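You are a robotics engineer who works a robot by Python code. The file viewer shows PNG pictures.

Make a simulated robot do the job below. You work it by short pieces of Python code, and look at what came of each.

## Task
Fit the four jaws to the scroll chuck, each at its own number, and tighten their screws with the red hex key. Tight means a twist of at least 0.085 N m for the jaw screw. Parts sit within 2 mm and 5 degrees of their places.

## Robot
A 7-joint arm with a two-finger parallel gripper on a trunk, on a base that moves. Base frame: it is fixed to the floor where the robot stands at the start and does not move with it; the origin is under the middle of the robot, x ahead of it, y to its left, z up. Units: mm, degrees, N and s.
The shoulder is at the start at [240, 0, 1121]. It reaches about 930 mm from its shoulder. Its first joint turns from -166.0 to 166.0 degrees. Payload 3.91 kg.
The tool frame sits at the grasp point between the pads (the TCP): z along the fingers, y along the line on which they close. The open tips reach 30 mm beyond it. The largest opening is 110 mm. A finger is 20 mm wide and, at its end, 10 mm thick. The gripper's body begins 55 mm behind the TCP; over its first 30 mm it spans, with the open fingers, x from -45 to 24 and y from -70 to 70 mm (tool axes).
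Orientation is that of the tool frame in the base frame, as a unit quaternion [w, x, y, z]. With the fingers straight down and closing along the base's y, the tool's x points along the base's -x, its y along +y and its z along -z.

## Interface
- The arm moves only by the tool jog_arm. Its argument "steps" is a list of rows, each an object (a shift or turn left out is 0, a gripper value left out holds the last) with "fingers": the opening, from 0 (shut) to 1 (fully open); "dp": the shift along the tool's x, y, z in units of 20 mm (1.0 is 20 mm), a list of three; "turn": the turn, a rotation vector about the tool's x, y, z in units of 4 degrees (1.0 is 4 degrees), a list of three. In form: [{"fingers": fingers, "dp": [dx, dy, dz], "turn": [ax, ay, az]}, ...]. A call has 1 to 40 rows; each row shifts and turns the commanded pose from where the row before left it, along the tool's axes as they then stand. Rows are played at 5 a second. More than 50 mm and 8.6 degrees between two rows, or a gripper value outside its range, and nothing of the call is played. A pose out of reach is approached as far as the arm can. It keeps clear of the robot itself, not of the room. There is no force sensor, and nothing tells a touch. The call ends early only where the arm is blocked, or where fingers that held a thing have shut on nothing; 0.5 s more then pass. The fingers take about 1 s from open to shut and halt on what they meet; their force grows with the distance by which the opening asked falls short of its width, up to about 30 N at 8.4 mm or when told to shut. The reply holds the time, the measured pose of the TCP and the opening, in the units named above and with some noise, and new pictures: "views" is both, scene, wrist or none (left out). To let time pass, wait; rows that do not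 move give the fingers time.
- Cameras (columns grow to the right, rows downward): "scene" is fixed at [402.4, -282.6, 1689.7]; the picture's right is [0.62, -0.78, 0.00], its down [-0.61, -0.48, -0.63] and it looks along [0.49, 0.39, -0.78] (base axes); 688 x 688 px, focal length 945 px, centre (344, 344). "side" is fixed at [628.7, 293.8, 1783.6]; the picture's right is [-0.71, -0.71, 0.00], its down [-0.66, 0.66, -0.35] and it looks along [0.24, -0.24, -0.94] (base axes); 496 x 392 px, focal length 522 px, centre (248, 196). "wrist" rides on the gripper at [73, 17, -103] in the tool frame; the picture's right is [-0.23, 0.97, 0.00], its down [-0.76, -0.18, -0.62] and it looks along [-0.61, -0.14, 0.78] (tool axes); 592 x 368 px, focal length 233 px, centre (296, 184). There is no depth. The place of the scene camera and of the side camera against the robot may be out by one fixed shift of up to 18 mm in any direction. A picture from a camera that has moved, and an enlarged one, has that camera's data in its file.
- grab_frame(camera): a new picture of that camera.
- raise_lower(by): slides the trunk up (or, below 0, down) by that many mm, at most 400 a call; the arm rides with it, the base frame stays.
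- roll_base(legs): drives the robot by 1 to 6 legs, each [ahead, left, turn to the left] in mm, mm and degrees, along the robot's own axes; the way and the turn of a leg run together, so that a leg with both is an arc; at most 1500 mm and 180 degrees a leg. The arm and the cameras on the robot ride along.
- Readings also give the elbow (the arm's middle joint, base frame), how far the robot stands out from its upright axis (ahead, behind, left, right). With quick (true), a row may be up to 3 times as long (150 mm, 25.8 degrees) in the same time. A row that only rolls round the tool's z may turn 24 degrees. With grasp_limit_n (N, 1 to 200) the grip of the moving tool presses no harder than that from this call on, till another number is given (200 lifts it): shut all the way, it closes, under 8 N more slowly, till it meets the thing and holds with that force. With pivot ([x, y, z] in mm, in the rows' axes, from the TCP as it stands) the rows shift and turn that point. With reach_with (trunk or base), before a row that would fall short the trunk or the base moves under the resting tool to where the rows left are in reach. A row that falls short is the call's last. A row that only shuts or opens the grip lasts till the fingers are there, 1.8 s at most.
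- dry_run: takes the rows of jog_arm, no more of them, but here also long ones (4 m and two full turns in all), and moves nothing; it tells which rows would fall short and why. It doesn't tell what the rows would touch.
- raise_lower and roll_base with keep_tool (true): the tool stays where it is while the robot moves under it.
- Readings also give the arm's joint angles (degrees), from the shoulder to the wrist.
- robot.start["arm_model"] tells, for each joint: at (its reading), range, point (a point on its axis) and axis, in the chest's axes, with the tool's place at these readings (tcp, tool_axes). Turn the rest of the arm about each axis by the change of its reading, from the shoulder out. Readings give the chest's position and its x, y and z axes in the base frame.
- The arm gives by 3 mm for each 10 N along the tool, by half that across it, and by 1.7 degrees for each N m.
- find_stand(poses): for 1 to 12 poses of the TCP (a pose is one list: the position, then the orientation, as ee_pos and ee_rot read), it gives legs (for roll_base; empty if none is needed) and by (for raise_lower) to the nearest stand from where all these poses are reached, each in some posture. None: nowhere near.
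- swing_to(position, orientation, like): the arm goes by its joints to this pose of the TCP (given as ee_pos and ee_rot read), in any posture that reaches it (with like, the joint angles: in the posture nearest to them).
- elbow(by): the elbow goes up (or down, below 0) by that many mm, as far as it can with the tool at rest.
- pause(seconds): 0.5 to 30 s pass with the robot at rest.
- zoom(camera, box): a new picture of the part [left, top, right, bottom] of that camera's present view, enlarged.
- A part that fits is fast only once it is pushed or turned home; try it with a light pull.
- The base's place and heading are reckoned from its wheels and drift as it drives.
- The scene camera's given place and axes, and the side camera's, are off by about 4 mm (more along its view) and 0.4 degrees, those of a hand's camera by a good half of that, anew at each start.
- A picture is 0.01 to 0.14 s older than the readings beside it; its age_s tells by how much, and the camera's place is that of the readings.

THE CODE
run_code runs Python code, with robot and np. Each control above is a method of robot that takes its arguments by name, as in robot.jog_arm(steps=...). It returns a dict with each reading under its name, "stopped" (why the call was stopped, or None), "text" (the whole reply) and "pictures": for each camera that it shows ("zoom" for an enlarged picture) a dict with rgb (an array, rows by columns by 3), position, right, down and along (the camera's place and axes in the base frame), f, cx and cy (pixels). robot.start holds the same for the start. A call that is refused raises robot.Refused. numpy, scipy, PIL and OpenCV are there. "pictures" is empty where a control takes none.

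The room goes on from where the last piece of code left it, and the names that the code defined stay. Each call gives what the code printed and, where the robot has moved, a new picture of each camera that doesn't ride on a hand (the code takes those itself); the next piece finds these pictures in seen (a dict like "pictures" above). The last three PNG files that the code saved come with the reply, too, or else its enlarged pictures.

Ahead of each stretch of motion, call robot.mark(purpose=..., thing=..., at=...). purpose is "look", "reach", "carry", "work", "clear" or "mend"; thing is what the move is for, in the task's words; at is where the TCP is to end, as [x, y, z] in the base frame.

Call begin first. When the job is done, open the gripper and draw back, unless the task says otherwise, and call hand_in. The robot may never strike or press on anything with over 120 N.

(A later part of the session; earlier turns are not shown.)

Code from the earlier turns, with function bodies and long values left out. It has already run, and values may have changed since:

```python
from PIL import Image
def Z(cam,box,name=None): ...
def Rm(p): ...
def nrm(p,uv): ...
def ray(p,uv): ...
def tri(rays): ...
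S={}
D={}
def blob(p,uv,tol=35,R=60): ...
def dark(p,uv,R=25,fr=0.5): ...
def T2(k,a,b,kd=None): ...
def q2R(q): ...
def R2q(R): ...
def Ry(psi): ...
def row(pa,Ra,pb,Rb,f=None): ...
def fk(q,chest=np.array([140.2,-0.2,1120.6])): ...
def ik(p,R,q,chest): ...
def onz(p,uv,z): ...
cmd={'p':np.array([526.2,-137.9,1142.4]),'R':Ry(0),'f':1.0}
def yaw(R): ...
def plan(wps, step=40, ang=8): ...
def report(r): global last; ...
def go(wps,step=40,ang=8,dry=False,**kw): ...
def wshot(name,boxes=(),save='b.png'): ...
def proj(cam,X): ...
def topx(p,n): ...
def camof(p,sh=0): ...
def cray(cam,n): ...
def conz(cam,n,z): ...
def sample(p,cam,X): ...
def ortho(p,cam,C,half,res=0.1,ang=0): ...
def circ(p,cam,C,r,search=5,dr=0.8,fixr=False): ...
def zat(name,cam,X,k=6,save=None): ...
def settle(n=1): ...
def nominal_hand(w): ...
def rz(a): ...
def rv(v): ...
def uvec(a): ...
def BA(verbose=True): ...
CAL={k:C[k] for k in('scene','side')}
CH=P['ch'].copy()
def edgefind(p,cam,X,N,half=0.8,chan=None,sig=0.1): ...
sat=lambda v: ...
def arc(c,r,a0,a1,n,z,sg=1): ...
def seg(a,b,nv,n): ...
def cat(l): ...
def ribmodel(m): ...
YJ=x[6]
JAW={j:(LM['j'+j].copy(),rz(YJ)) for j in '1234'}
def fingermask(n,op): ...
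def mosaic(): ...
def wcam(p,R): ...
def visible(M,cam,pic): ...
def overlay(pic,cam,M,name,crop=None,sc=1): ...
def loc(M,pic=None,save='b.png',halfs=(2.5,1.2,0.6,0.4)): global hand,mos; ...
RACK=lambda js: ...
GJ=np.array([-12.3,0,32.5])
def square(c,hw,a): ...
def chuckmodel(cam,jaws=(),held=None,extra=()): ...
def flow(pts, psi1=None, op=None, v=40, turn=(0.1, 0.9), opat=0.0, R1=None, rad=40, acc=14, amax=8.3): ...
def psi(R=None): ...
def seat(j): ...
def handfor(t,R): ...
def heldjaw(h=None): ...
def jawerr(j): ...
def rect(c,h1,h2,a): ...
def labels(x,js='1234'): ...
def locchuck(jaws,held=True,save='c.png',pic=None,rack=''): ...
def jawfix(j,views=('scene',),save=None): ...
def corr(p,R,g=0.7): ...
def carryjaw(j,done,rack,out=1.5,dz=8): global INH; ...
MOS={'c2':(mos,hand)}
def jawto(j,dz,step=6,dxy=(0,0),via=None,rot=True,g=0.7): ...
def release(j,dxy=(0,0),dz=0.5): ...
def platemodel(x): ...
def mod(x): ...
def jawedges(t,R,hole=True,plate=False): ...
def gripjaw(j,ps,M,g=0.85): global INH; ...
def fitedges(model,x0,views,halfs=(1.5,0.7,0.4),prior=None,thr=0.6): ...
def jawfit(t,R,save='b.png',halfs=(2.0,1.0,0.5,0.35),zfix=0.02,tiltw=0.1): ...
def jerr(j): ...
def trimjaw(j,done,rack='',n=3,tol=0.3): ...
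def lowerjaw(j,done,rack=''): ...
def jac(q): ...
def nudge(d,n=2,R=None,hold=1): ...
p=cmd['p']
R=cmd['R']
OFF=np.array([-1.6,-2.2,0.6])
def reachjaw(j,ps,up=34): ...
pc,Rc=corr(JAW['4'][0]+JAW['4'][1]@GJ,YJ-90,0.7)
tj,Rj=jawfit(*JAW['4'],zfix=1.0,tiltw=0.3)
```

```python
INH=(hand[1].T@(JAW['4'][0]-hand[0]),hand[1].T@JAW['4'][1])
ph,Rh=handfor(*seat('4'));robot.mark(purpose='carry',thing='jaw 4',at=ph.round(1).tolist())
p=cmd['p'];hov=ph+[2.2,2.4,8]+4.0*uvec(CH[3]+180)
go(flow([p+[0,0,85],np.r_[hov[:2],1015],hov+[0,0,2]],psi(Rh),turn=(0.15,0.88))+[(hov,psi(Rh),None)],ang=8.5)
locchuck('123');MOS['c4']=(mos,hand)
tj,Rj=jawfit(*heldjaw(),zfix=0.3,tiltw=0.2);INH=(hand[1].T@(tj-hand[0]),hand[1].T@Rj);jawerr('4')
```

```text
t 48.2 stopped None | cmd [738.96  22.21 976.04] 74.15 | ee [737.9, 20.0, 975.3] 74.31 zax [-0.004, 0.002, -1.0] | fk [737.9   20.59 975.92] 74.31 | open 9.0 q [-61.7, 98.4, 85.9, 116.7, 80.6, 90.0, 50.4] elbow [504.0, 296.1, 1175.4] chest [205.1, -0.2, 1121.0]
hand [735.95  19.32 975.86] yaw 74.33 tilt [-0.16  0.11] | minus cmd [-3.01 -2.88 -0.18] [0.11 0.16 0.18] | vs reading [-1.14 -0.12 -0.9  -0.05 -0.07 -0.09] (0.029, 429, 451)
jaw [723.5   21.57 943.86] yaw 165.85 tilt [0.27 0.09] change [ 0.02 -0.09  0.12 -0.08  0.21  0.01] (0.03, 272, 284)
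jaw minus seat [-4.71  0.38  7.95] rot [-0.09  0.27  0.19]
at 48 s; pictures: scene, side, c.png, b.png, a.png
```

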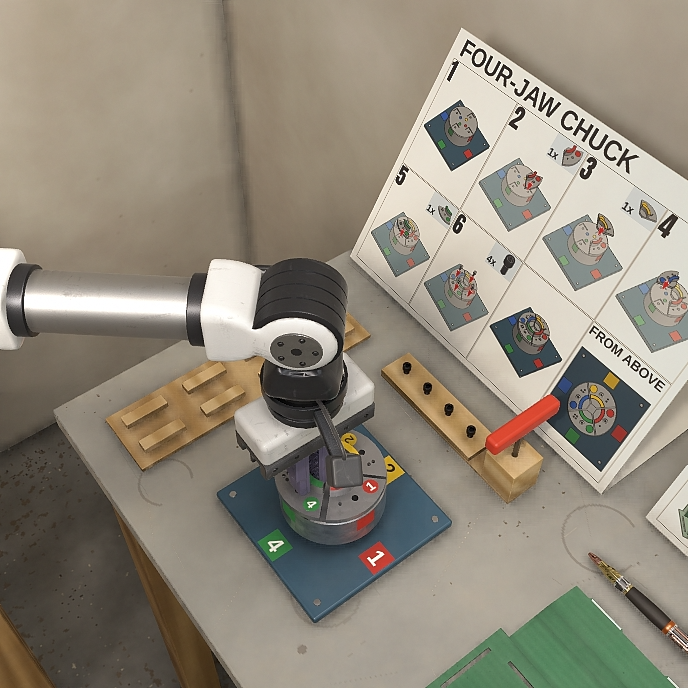

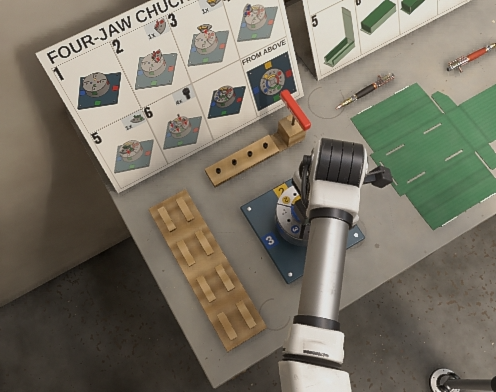

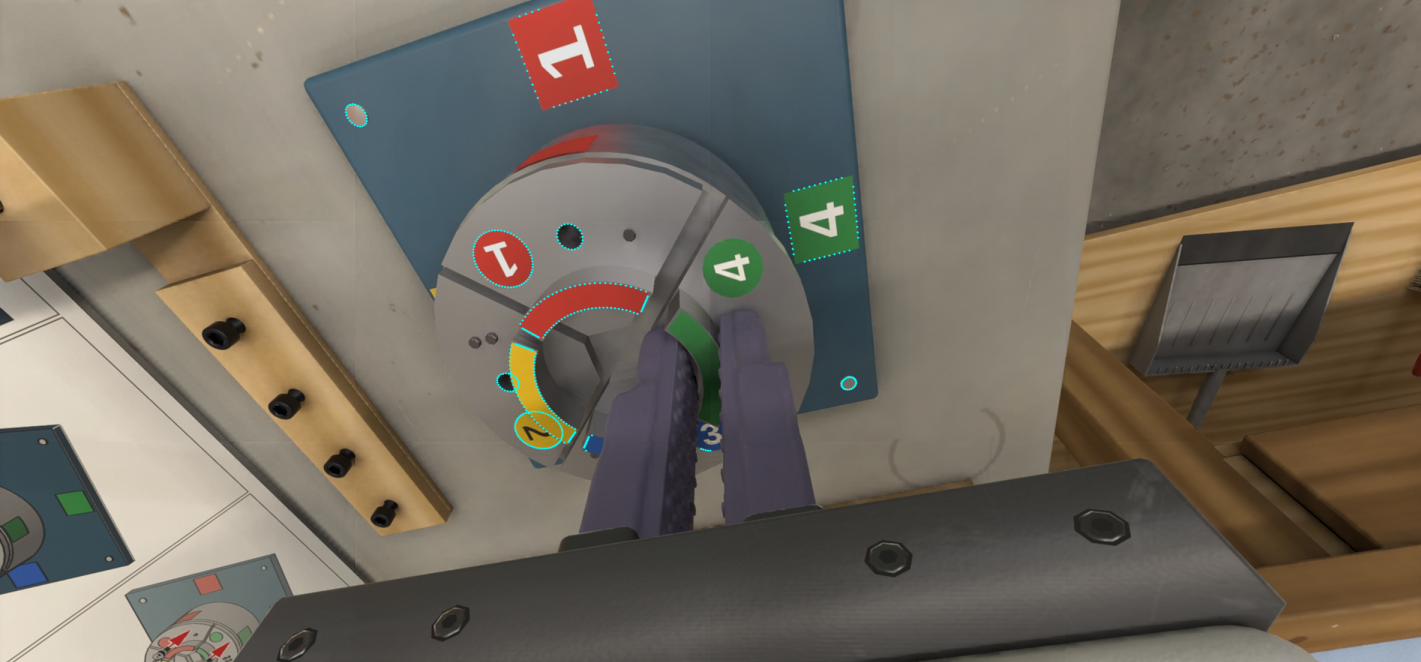

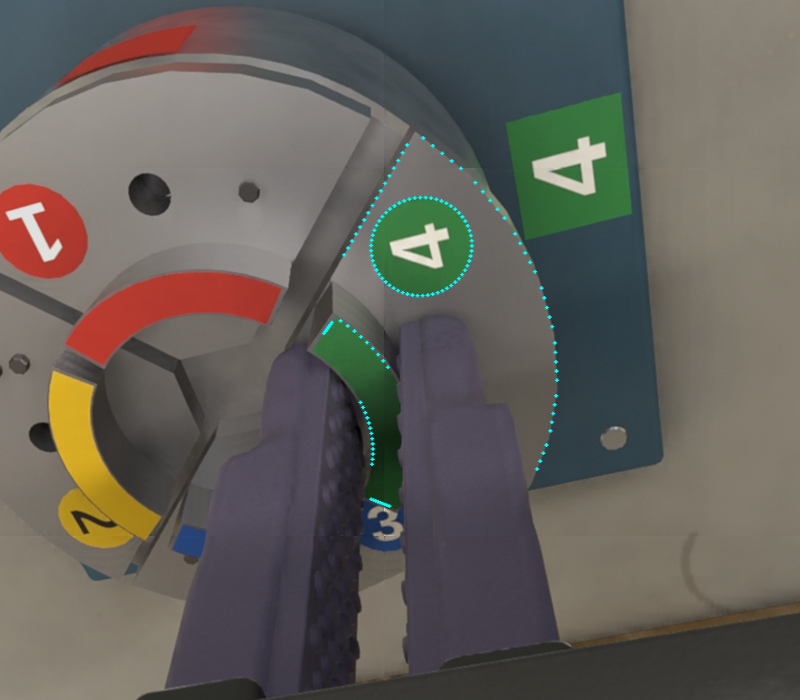

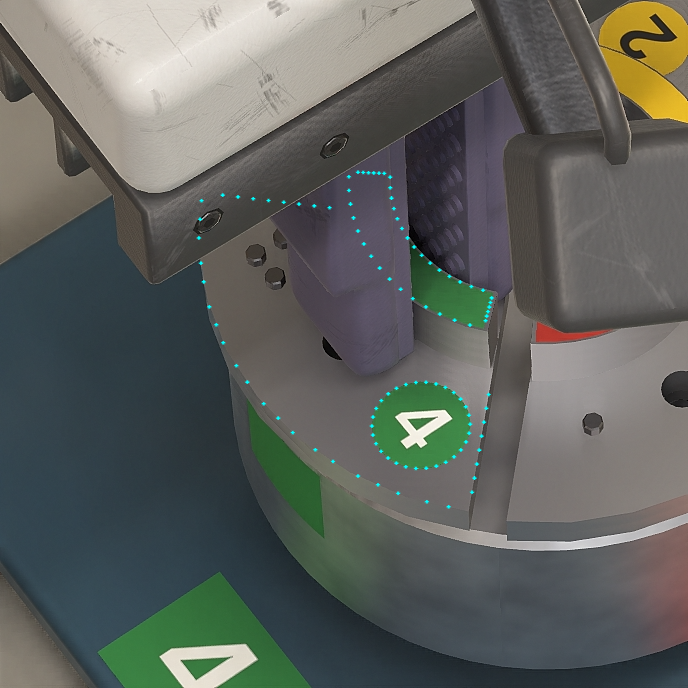

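```python
ph,Rh=handfor(seat('4')[0]+[0,0,3.0],seat('4')[1]);_,Rc=corr(ph,Rh,0.6)
nudge(ph-np.array([-2.5,-2.7,0.1])-cmd['p'],3,Rc)
locchuck('123',save=None);jawerr('4')
if abs(rz(-CH[3])@jerr('4'))[:2].max()<0.35:tj,Rj=lowerjaw('4','123')
else:overlay(mos,wcam(*hand),[],'a.png',[700,150,1600,900],0.4)
```

```text
t 49.3 stopped None | cmd [743.    21.55 970.86] 74.03 | ee [743.0, 21.9, 972.0] 74.31 zax [-0.004, 0.002, -1.0] | fk [742.88  20.87 971.77] 74.29 | open 9.0 q [-61.2, 98.1, 86.5, 115.8, 81.1, 89.7, 50.9] elbow [507.3, 295.6, 1174.1] chest [205.0, -0.2, 1121.0]
hand [741.02  19.83 971.88] yaw 74.31 tilt [-0.14  0.12] | minus cmd [-1.98 -1.73  1.02] [0.06 0.3  0.27] | vs reading [-0.87  0.37  0.92  0.02  0.05 -0.14] (0.029, 411, 427)
jaw minus seat [0.37 0.89 3.97] rot [-0.09  0.25  0.17]
at 49 s; pictures: scene, side, a.png
```

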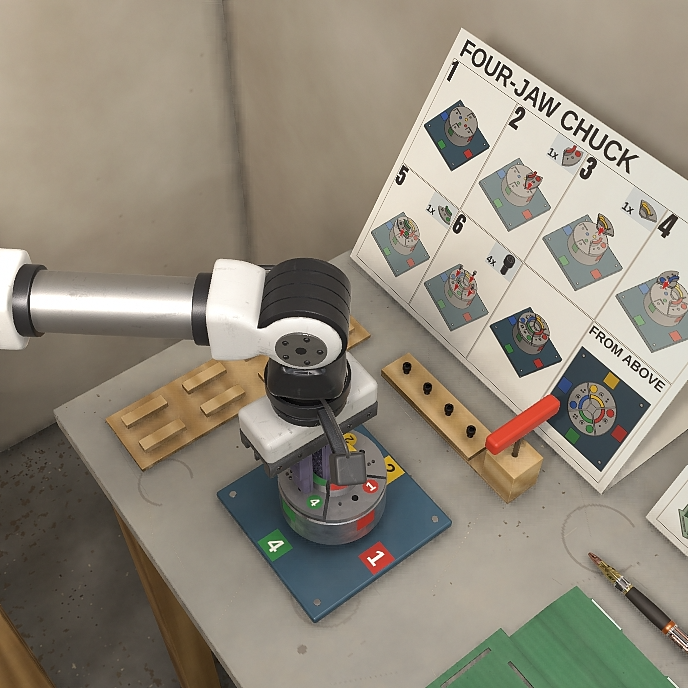

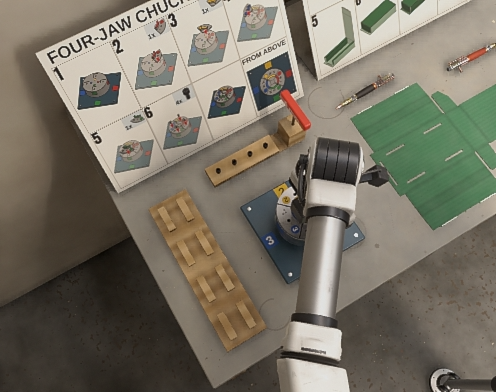

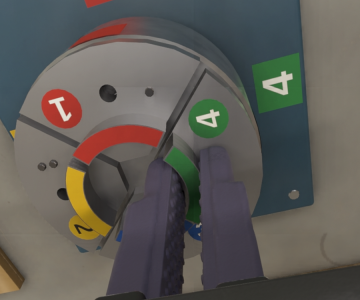

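```python
nudge([-0.2,-0.55,-1.5],2)
locchuck('123',save=None);jawerr('4')
if abs(rz(-CH[3])@jerr('4'))[:2].max()<0.35 or jerr('4')[2]<1.5:tj,Rj=lowerjaw('4','123')
else:overlay(mos,wcam(*hand),[],'a.png',[700,150,1600,900],0.4)
```

```text
t 50.0 stopped None | cmd [742.8   21.   969.36] 74.03 | ee [742.0, 19.5, 970.2] 74.31 zax [-0.004, 0.002, -1.0] | fk [743.25  19.7  970.07] 74.31 | open 9.0 q [-61.0, 98.0, 86.7, 115.8, 81.3, 89.6, 50.7] elbow [508.4, 295.8, 1171.8] chest [205.1, -0.2, 1121.0]
hand [741.1   18.15 970.04] yaw 74.30 tilt [-0.14  0.13] | minus cmd [-1.7  -2.85  0.68] [0.07 0.3  0.27] | vs reading [-0.46 -1.29 -0.86  0.01 -0.08 -0.23] (0.03, 411, 430)
jaw minus seat [ 0.45 -0.78  2.14] rot [-0.08  0.25  0.16]
at 50 s; pictures: scene, side, a.png
```

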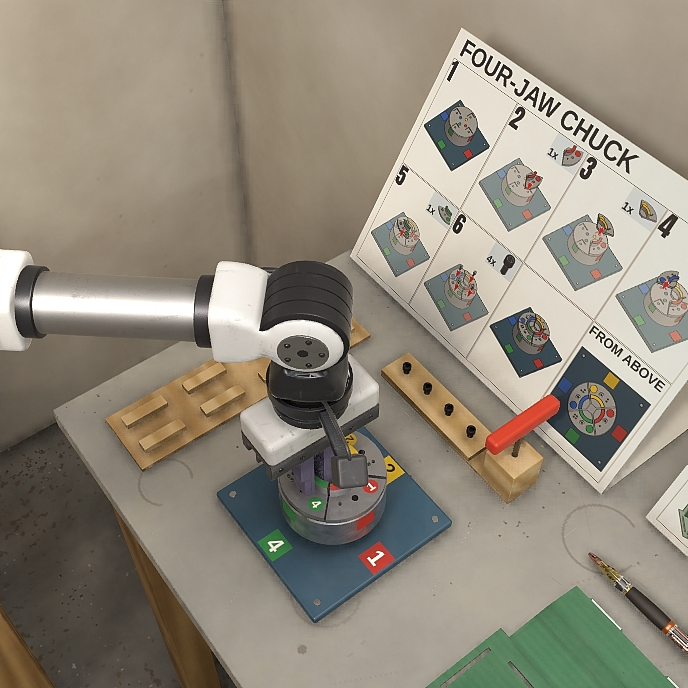

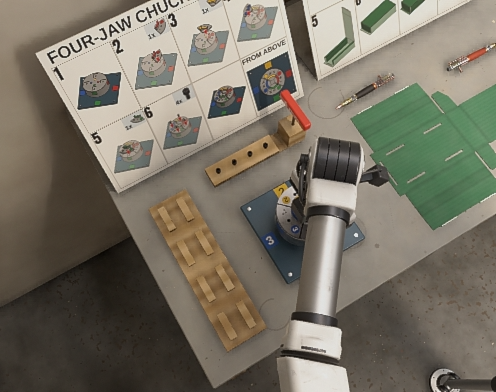

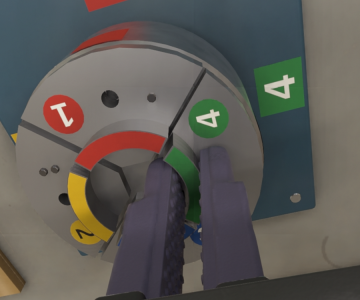

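```python
robot.mark(purpose='work',thing='jaw 4',at=handfor(*seat('4'))[0].round(1).tolist())
p=cmd['p'];R=cmd['R'];d=np.r_[-jerr('4')[:2],0]
go([(p+0.5*d+[0,0,-0.5],R,None),(p+1.0*d+[0,0,-1.0],R,None),(p+1.25*d+[0,0,-2.2],R,None),(p+1.25*d+[0,0,-4],R,None)])
locchuck('123',save=None);jawerr('4')
tj,Rj=jawfit(*heldjaw(),zfix=0.3,tiltw=0.2);print('fit minus seat',tj-seat('4')[0])
```

```text
t 51.0 stopped None | cmd [742.24  21.98 965.36] 74.03 | ee [742.3, 22.4, 969.0] 74.31 zax [-0.0012, 0.0016, -1.0] | fk [742.5   21.09 967.79] 74.34 | open 9.0 q [-61.3, 97.8, 86.9, 116.0, 81.6, 89.4, 50.8] elbow [511.1, 300.2, 1172.3] chest [204.9, -0.4, 1121.0]
hand [740.43  19.33 967.77] yaw 74.28 tilt [-0.1   0.06] | minus cmd [-1.81 -2.65  2.41] [0.   0.26 0.25] | vs reading [-1.29  1.03 -0.27 -0.01  0.03 -0.17] (0.029, 411, 431)
jaw minus seat [-0.2   0.36 -0.15] rot [-0.15  0.21  0.14]
jaw [728.01  21.57 935.85] yaw 165.74 tilt [0.18 0.04] change [ 0.    0.01  0.09  0.1  -0.03 -0.06] (0.027, 264, 275)
fit minus seat [-0.2   0.37 -0.06]
at 51 s; pictures: scene, side, b.png, a.png
```

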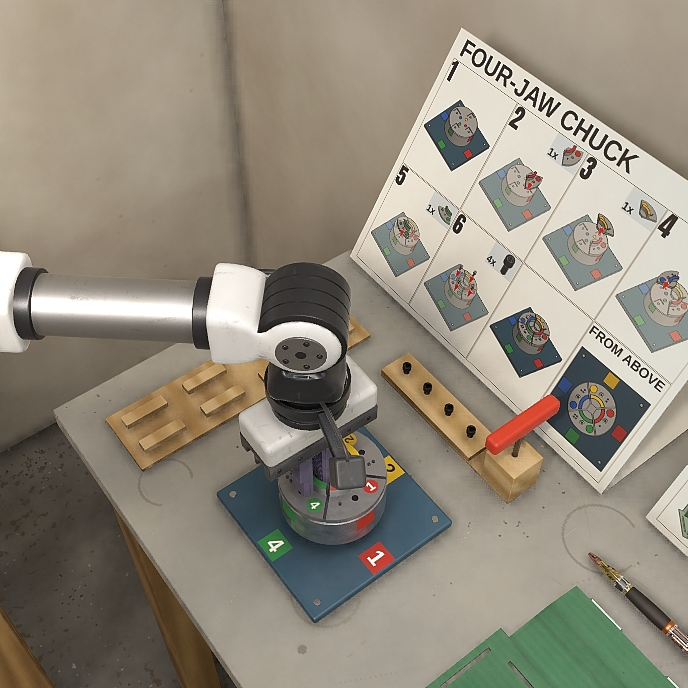

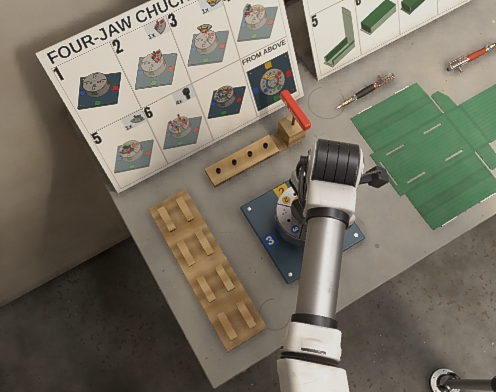

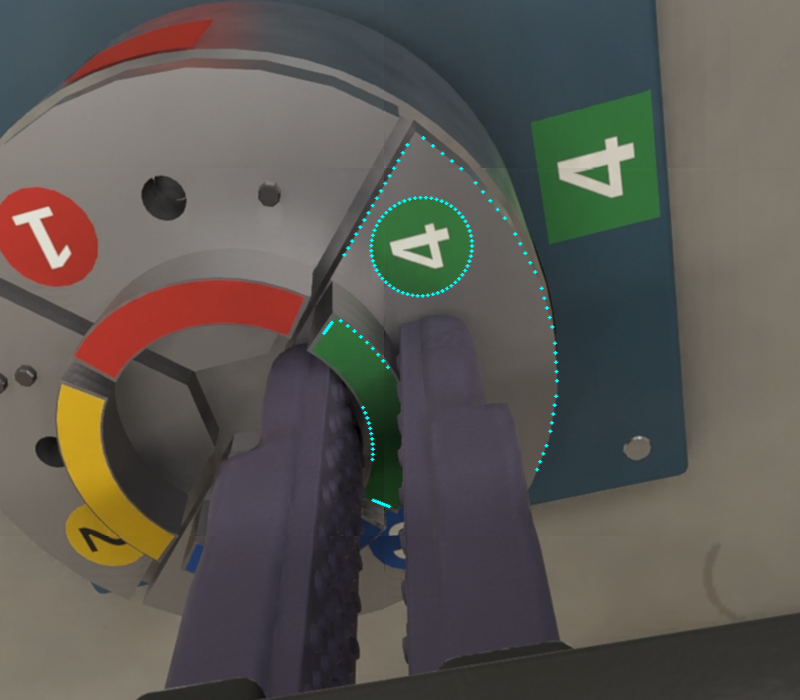

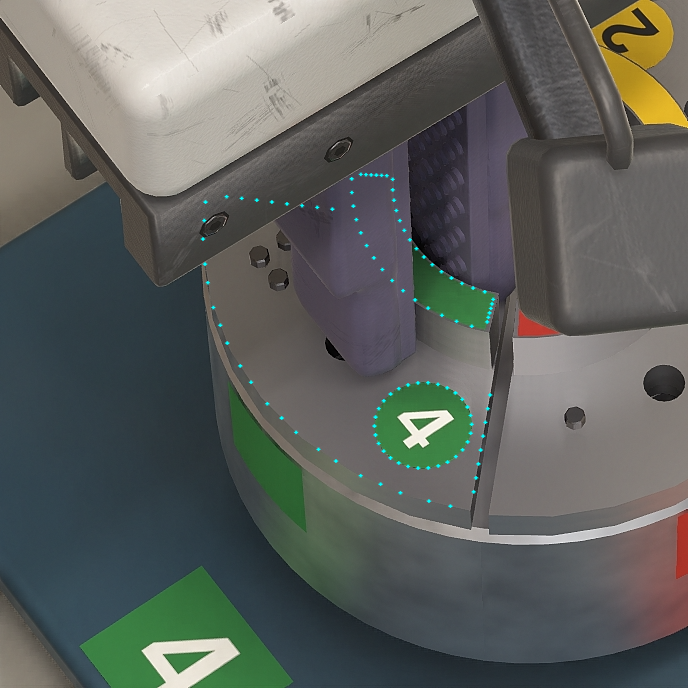

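```python
dk=lambda v:-v.mean(-1)
def headsil(c,r,h,cam,ax=np.array([0,0,1.]),low=True):
    v=cam['o']-c;e1=v-ax*(v@ax);e1/=np.linalg.norm(e1);e2=np.cross(ax,e1);X=[];N=[];T=[]
    for a in np.radians(np.linspace(95,265,24)):
        n=np.cos(a)*e1+np.sin(a)*e2;X.append(c+r*n-0.25*ax);N.append(n);T.append(np.cross(n,ax))
    for s in(1,-1):
        for t in np.linspace(0.15,0.85,6):X.append(c+s*r*e2-t*h*ax);N.append(s*e2);T.append(ax)
        if low:
          for a in np.radians(np.linspace(48,85,6)):
            n=np.cos(a)*e1+s*np.sin(a)*e2;X.append(c+r*n-(h-0.25)*ax);N.append(n);T.append(np.cross(n,ax))
    return np.array(X),np.array(N),dk,np.array(T)
def Tc(a,b): return tri([cray(CAL['scene'],a),cray(CAL['side'],b)])[0]
V=[(S['scr'],CAL['scene']),(D['scr'],CAL['side']),(MOS['c4'][0],wcam(*MOS['c4'][1])),(MOS['c2'][0],wcam(*MOS['c2'][1]))]
SCR={}
for nm,a,b in [('1',(162,122),(105.5,307)),('2',(286,245),(160,278)),('3',(413,372),(213.5,249)),('4',(546,503),(267,220.5))]:
    X=Tc(nrm(S['scr'],a),nrm(D['scr'],b))
    x,e=fitedges(lambda x:[headsil(x[:3],x[3],x[4],c) for p,c in V],np.r_[X,4.7,7],[(p,c,[i]) for i,(p,c) in enumerate(V)],(2,1,0.5));print(nm,X,x,e);SCR[nm]=x[:3]
def T3(*obs): return tri([cray(c,nrm(p,uv)) for (p,c),uv in obs])
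sS,sD,w4,w2=V;sK=(S['key'],CAL['scene'])
k=1/0.6
RC=[T3((sS,(9,149)),(sD,(95,360)),(w4,(444*k,524*k))),T3((sS,(174,45)),(sD,(60,304)),(w4,(381*k,536*k))),T3((sS,(529,678)),(sD,(313,243)),(w4,(247*k,263*k)),(w2,(1650+89,50+409))),T3((sD,(277,187)),(w4,(157*k,292*k)),(w2,(1650+276,50+371)))]
for c in RC:print('rack corner',c[0],np.array(c[1]))
BK=[T3((sK,(183,381)),(sD,(351,194)),(w2,(1650+158,50+570))),T3((sK,(339,540)),(w2,(1650+130,50+710))),T3((sD,(310,145)),(w2,(1650+363,50+534)))]
for c in BK:print('block corner',c[0],np.array(c[1]))
zr=np.mean([c[0][2] for c in RC])
M=[]
for nm in SCR:M+=[headsil(SCR[nm],x[3],x[4],CAL['scene'])[:3],(*arc(SCR[nm],3.2,0,340,18,zr),None)]
overlay(S['scr'],CAL['scene'],M,'a.png',[100,70,480,460],2.5)
p=zat('scene',CAL['scene'],SCR['3'],20);Image.fromarray((255*(p['rgb']/255.)**0.55).astype(np.uint8)).save('b.png')
c=RC[2][0];p=zat('scene',CAL['scene'],c,14);overlay(p,CAL['scene'],[(np.array([c-[0,0,d] for d in range(0,16)]),None,None)],'c.png')
```

```text
1 [943.42  54.18 883.49] [943.38  54.09 883.69   4.83   6.1 ] (0.045, 129, 144)
2 [934.73  20.19 883.27] [934.66  20.09 883.73   4.83   6.15] (0.045, 132, 144)
3 [926.08 -13.7  883.2 ] [926.05 -13.83 883.6    4.85   6.11] (0.035, 176, 192)
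4 [917.2  -47.78 883.49] [917.38 -47.83 883.63   4.83   6.19] (0.04, 185, 192)
rack corner [928.23  77.41 872.77] [0.52 0.38 0.67]
rack corner [967.   68.1 872. ] [0.21 0.13 0.1 ]
rack corner [893.21 -62.05 869.55] [0.53 0.58 1.25 1.39]
rack corner [931.89 -71.88 871.18] [0.16 0.41 0.4 ]
block corner [888.04 -82.45 909.35] [0.3  0.69 0.5 ]
block corner [ 878.52 -120.43  909.29] [0.32 0.32]
block corner [922.76 -86.27 915.33] [0.06 0.06]
at 51 s; pictures: a.png, b.png, c.png
```

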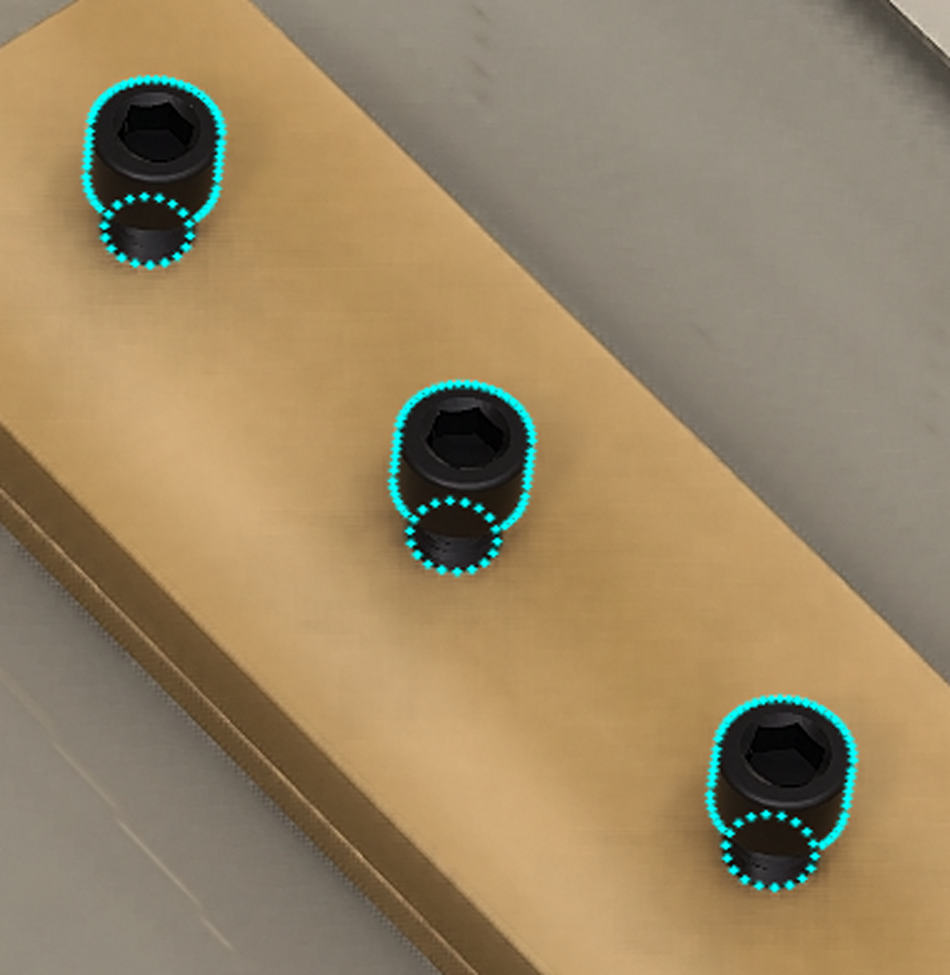

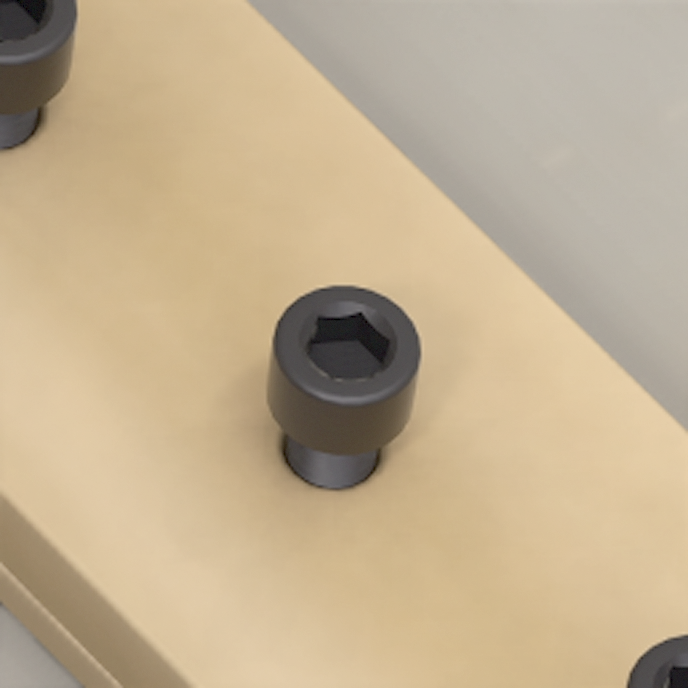

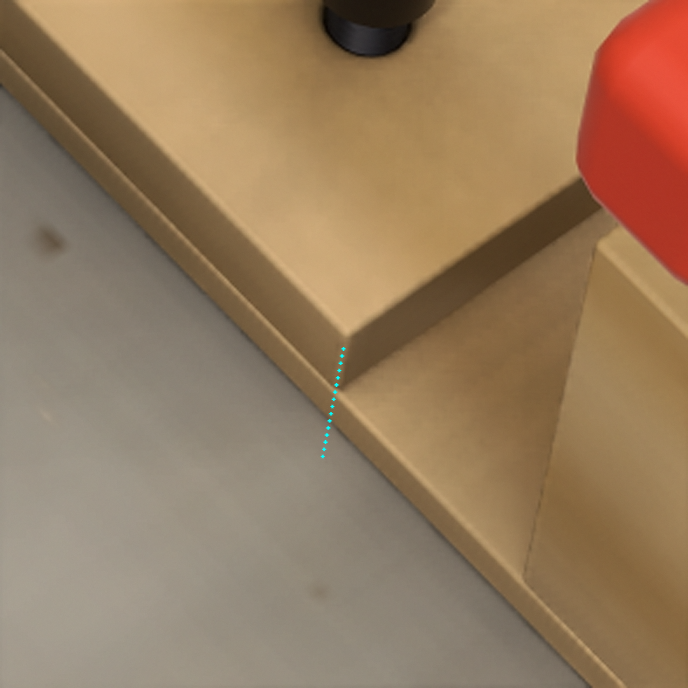

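```python
def rect2(c,h1,h2,a,n1=12,n2=30):
    l=[]
    for k in range(4):
        n,t=uvec(a+90*k),uvec(a+90*k+90);hn,ht=(h1,h2) if k%2==0 else(h2,h1);l.append(seg(c+hn*n-1.3*ht*t,c+hn*n+1.3*ht*t,n,n2 if k%2==0 else n1))
    return cat(l)
c0=np.mean([SCR[k] for k in SCR],0)
RK,e=fitedges(lambda x:[(*rect2(x[:3],x[3],x[4],x[5]),None)],[c0[0],c0[1],871.4,20,72,CH[3]],V,(1.5,0.8,0.5),thr=0.4);print(RK,e)
BL,e=fitedges(lambda x:[(*rect2(x[:3],x[3],x[4],x[5],12,12),None)],[902.3,-106.3,909.4,20,20,CH[3]],[sK]+V[1:],(1.5,0.8,0.5),thr=0.4);print(BL,e)
for k in SCR:SCR[k][2]=883.66
release('4',(0.2,-0.35),1.8)
SX=4.5;SD=5.3 # screw axis at tool x = SX; tips SD below the head's top
def screwgrasp(s,ps): return SCR[s]+[0,0,30-SD]-Ry(ps)@[SX,0,0]
def rackmodel(cam,left):
    return [(*rect2(RK[:3],*RK[3:]),None),(*rect2(BL[:3],*BL[3:],12,12),None)]+[headsil(SCR[k],4.83,6.13,cam)[:3] for k in left]+[(*arc(SCR[k],3.2,0,345,24,RK[2]),dk) for k in SCR if k not in left]
def locrack(left,save='b.png',skip=''):
    pic=mosaic();cam=wcam(*nominal_hand(pic))
    M=[(*rect2(RK[:3],*RK[3:]),None),(*rect2(BL[:3],*BL[3:],12,12),None)]+[headsil(SCR[k],4.83,6.13,cam)[:3] for k in left if k not in skip]+[(*arc(SCR[k],3.2,0,345,24,RK[2]),dk) for k in SCR if k not in left]
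    return loc(M+chuckmodel(cam,'1234'),pic,save,(3,1.5,0.8,0.5))
def reachscrew(s,ps,left,up=34):
    g=screwgrasp(s,ps);robot.mark(purpose='reach',thing='jaw screw',at=g.round(1).tolist())
    p=cmd['p'];h=g-OFF+[0,0,7]
    go(flow([p+[0,0,up],np.r_[h[:2],990],h+[0,0,2]],ps,op=22,opat=0.2,turn=(0.15,0.7),rad=35)+[(h,ps,None)],ang=8.5)
    locrack(left);print('screw top in tool',hand[1].T@(SCR[s]-hand[0]))
OFF=np.array([-2.2,-2.3,0.7])
reachscrew('4',75.7,'1234');MOS['s4']=(mos,hand)
JAW['4']=jawfix('4',('scene',),'a.png')
```

```text
[930.29   3.08 871.55  19.96  72.51 -14.34] (0.044, 274, 292)
[ 902.5  -106.16  909.53   20.06   20.02  -14.22] (0.06, 107, 139)
t 52.3 stopped None | cmd [742.44  21.63 967.16] 74.03 | ee [742.2, 20.3, 969.1] 74.31 zax [-0.0012, 0.0016, -1.0] | fk [742.38  20.88 968.84] 74.33 | open 24.1 q [-61.3, 97.9, 86.8, 116.0, 81.4, 89.4, 50.8] elbow [504.3, 297.1, 1171.5] chest [205.0, -0.2, 1121.0]
t 54.8 stopped None | cmd [920.69 -41.17 914.66] 75.7 | ee [922.5, -41.3, 914.5] 75.87 zax [0.0016, 0.0012, -1.0] | fk [921.84 -41.47 914.29] 75.94 | open 21.3 q [-32.9, 93.1, 94.4, 73.8, 85.9, 86.7, 63.4] elbow [624.8, 164.7, 1137.7] chest [205.0, -0.2, 1121.0]
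hand [920.12 -43.07 914.39] yaw 75.89 tilt [0.15 0.02] | minus cmd [-0.57 -1.91 -0.27] [ 0.02 -0.15  0.19] | vs reading [ 0.27 -0.12  0.15 -0.07 -0.08 -0.21] (0.028, 147, 162)
screw top in tool [ 5.31  1.58 30.72]
jaw 4 minus seat [-0.2   0.35 -0.  ] [0.   0.   0.05] (0.024, 168, 169)
at 55 s; pictures: scene, side, b.png, a.png
```

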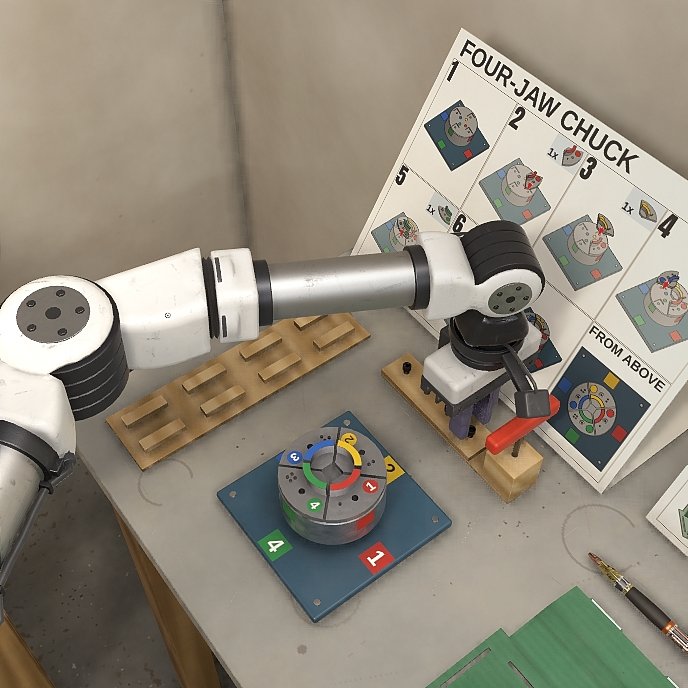

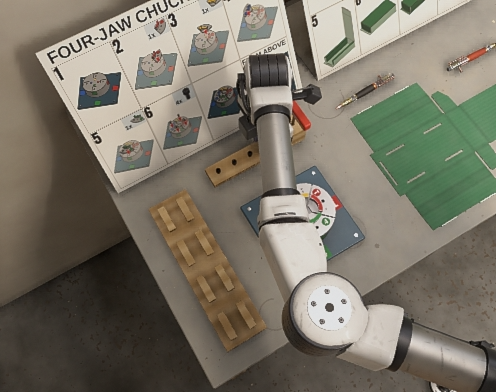

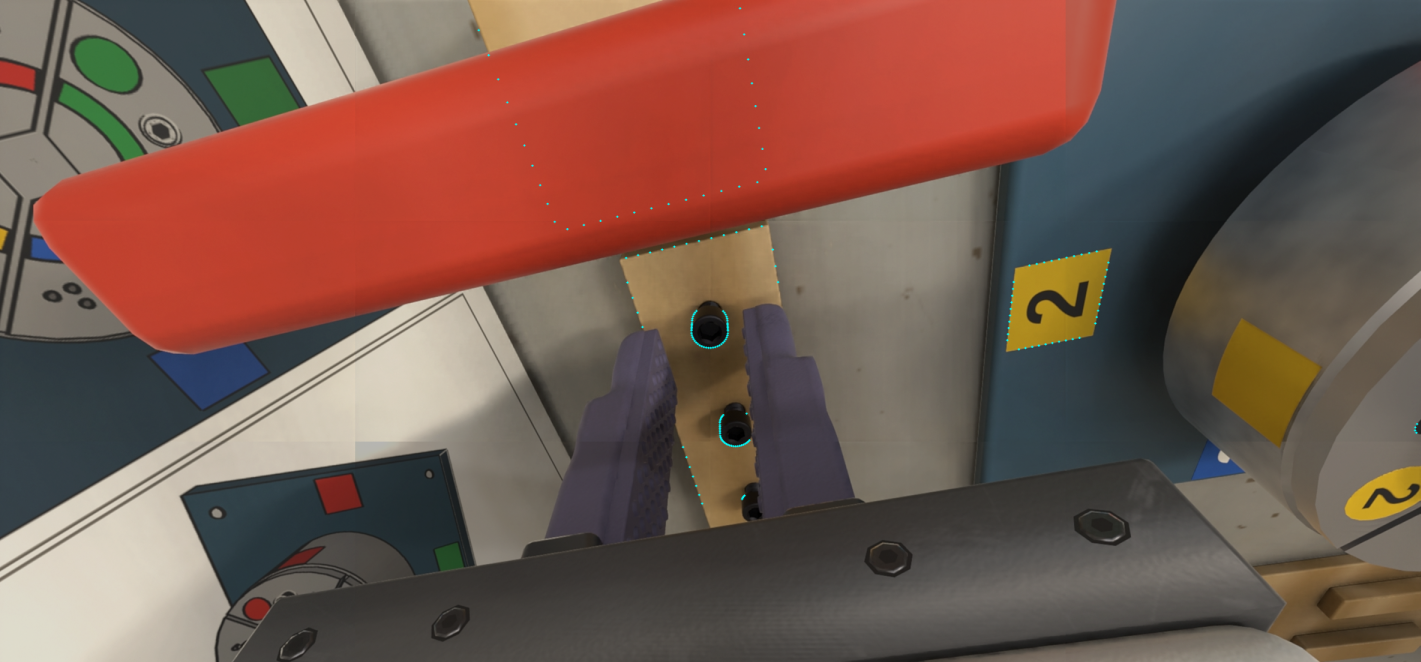

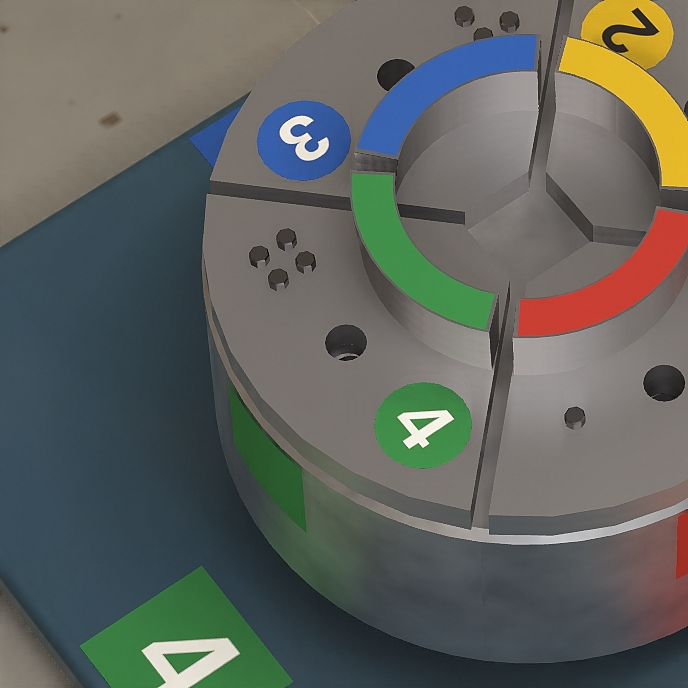

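```python
def blend(prior=OFF,w=0.55): return w*(hand[0]-cmd['p'])+(1-w)*np.array(prior)
def gam(p,g=0.6): q=dict(p);q['rgb']=(255*(p['rgb']/255.)**g).astype(np.uint8);return q
def gripscrew(s,ps,left):
    g=screwgrasp(s,ps);nudge(g-blend()-cmd['p'],2,hold=0)
    locrack(left,None);e=hand[1].T@(SCR[s]-hand[0]);print('screw top in tool',e)
    if abs(e[1])>0.9 or abs(e[0]-SX)>1.2 or abs(e[2]-30+SD)>1.2:return False
    go([(cmd['p'],cmd['R'],0)])
    locrack(left,None,s);print('screw top in tool (if unmoved)',hand[1].T@(SCR[s]-hand[0]))
    return True
ok=gripscrew('4',75.7,'1234');print(ok)
p=zat('wrist',wcam(*hand),SCR['4'],8);overlay(gam(p),wcam(*hand),[headsil(SCR['4'],4.83,6.13,wcam(*hand))[:3]],'a.png',sc=1.6)
zat('scene',CAL['scene'],SCR['4'],10,'b.png');
```

```text
t 55.5 stopped None | cmd [919.79 -41.38 908.19] 75.7 | ee [919.9, -41.7, 908.6] 75.87 zax [0.0016, 0.0012, -1.0] | fk [919.1  -42.43 908.53] 75.84 | open 21.3 q [-33.2, 92.7, 94.7, 74.6, 86.2, 86.2, 63.0] elbow [625.8, 168.0, 1138.9] chest [205.0, -0.2, 1121.0]
hand [917.66 -43.18 908.38] yaw 75.88 tilt [ 0.14 -0.02] | minus cmd [-2.13 -1.79  0.19] [-0.02 -0.14  0.18] | vs reading [-0.69  0.65 -0.25 -0.16 -0.02 -0.14] (0.026, 143, 155)
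screw top in tool [ 4.59 -0.8  24.72]
t 56.3 stopped None | cmd [919.79 -41.38 908.19] 75.7 | ee [919.8, -41.7, 908.6] 75.87 zax [0.0016, 0.0012, -1.0] | fk [919.41 -41.09 908.53] 75.93 | open 8.3 q [-33.3, 92.7, 94.7, 74.6, 86.3, 86.2, 63.0] elbow [625.8, 168.0, 1138.9] chest [205.0, -0.2, 1121.0]
hand [917.69 -42.6  908.29] yaw 76.08 tilt [ 0.1 -0.2] | minus cmd [-2.1  -1.22  0.1 ] [-0.2  -0.1   0.38] | vs reading [-0.65  1.23 -0.34 -0.34  0.02  0.06] (0.015, 56, 57)
screw top in tool (if unmoved) [ 5.08 -0.89 24.65]
True
at 56 s; pictures: scene, side, a.png, b.png
```

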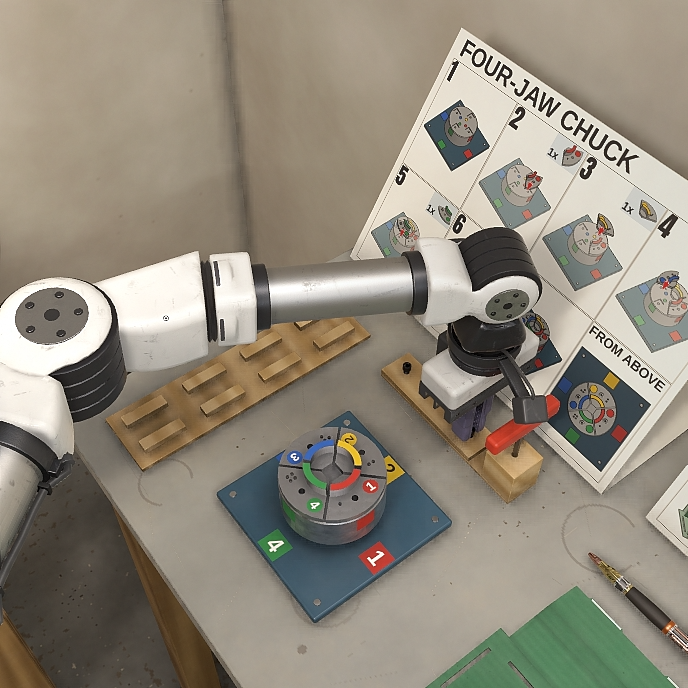

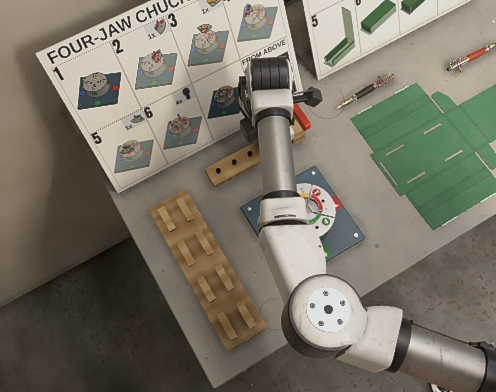

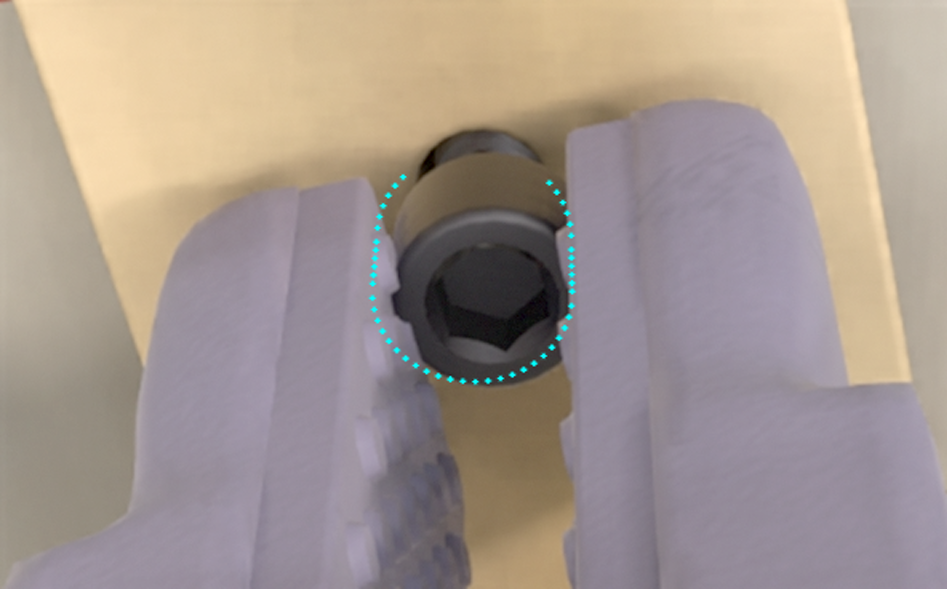

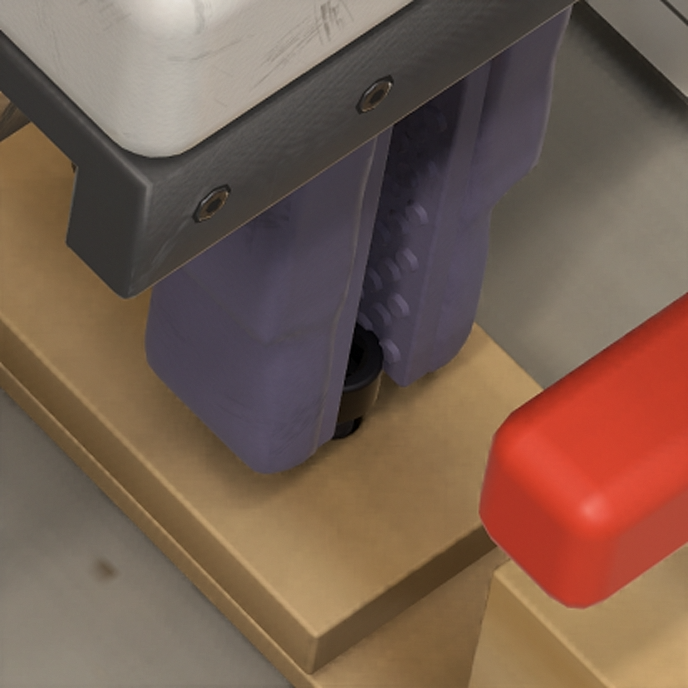

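```python
def screwplace(j,ps): return JAW[j][0]+[0,0,11+30-SD]-Ry(ps)@[SX,0,0]
robot.mark(purpose='carry',thing='jaw screw',at=screwplace('2',CH[3]).round(1).tolist())
p=cmd['p'];go([(p+[0.4,-0.2,4],cmd['R'],None),(p+[0.4,-0.2,12],cmd['R'],None),(p+[0,0,28],cmd['R'],None)])
locrack('123','c.png');ST=np.array([4.7,0,24.7]);X=hand[0]+hand[1]@ST;cam=wcam(*hand)
pw=zat('wrist',cam,X-[0,0,8],8);ps_=zat('scene',CAL['scene'],X-[0,0,12],16)
M=[(*arc(X,4.83,0,350,24,X[2]),None),(*arc(X,2.9,0,350,18,X[2]-20),None)]
overlay(gam(pw),cam,M,'a.png',sc=1.6);overlay(gam(ps_),CAL['scene'],M,'b.png')
```

```text
t 57.3 stopped None | cmd [919.79 -41.38 936.19] 75.7 | ee [920.1, -40.8, 936.7] 75.87 zax [0.0044, 0.0009, -1.0] | fk [919.31 -41.44 935.48] 75.92 | open 8.2 q [-33.3, 94.7, 93.2, 74.4, 84.6, 88.2, 63.2] elbow [622.0, 165.3, 1150.0] chest [204.9, -0.1, 1121.0]
hand [917.83 -42.42 935.99] yaw 75.89 tilt [0.1  0.09] | minus cmd [-1.96 -1.04 -0.2 ] [ 0.09 -0.1   0.19] | vs reading [-1.31  0.63 -1.05  0.01 -0.   -0.1 ] (0.05, 155, 197)
at 57 s; pictures: scene, side, c.png, a.png, b.png
```

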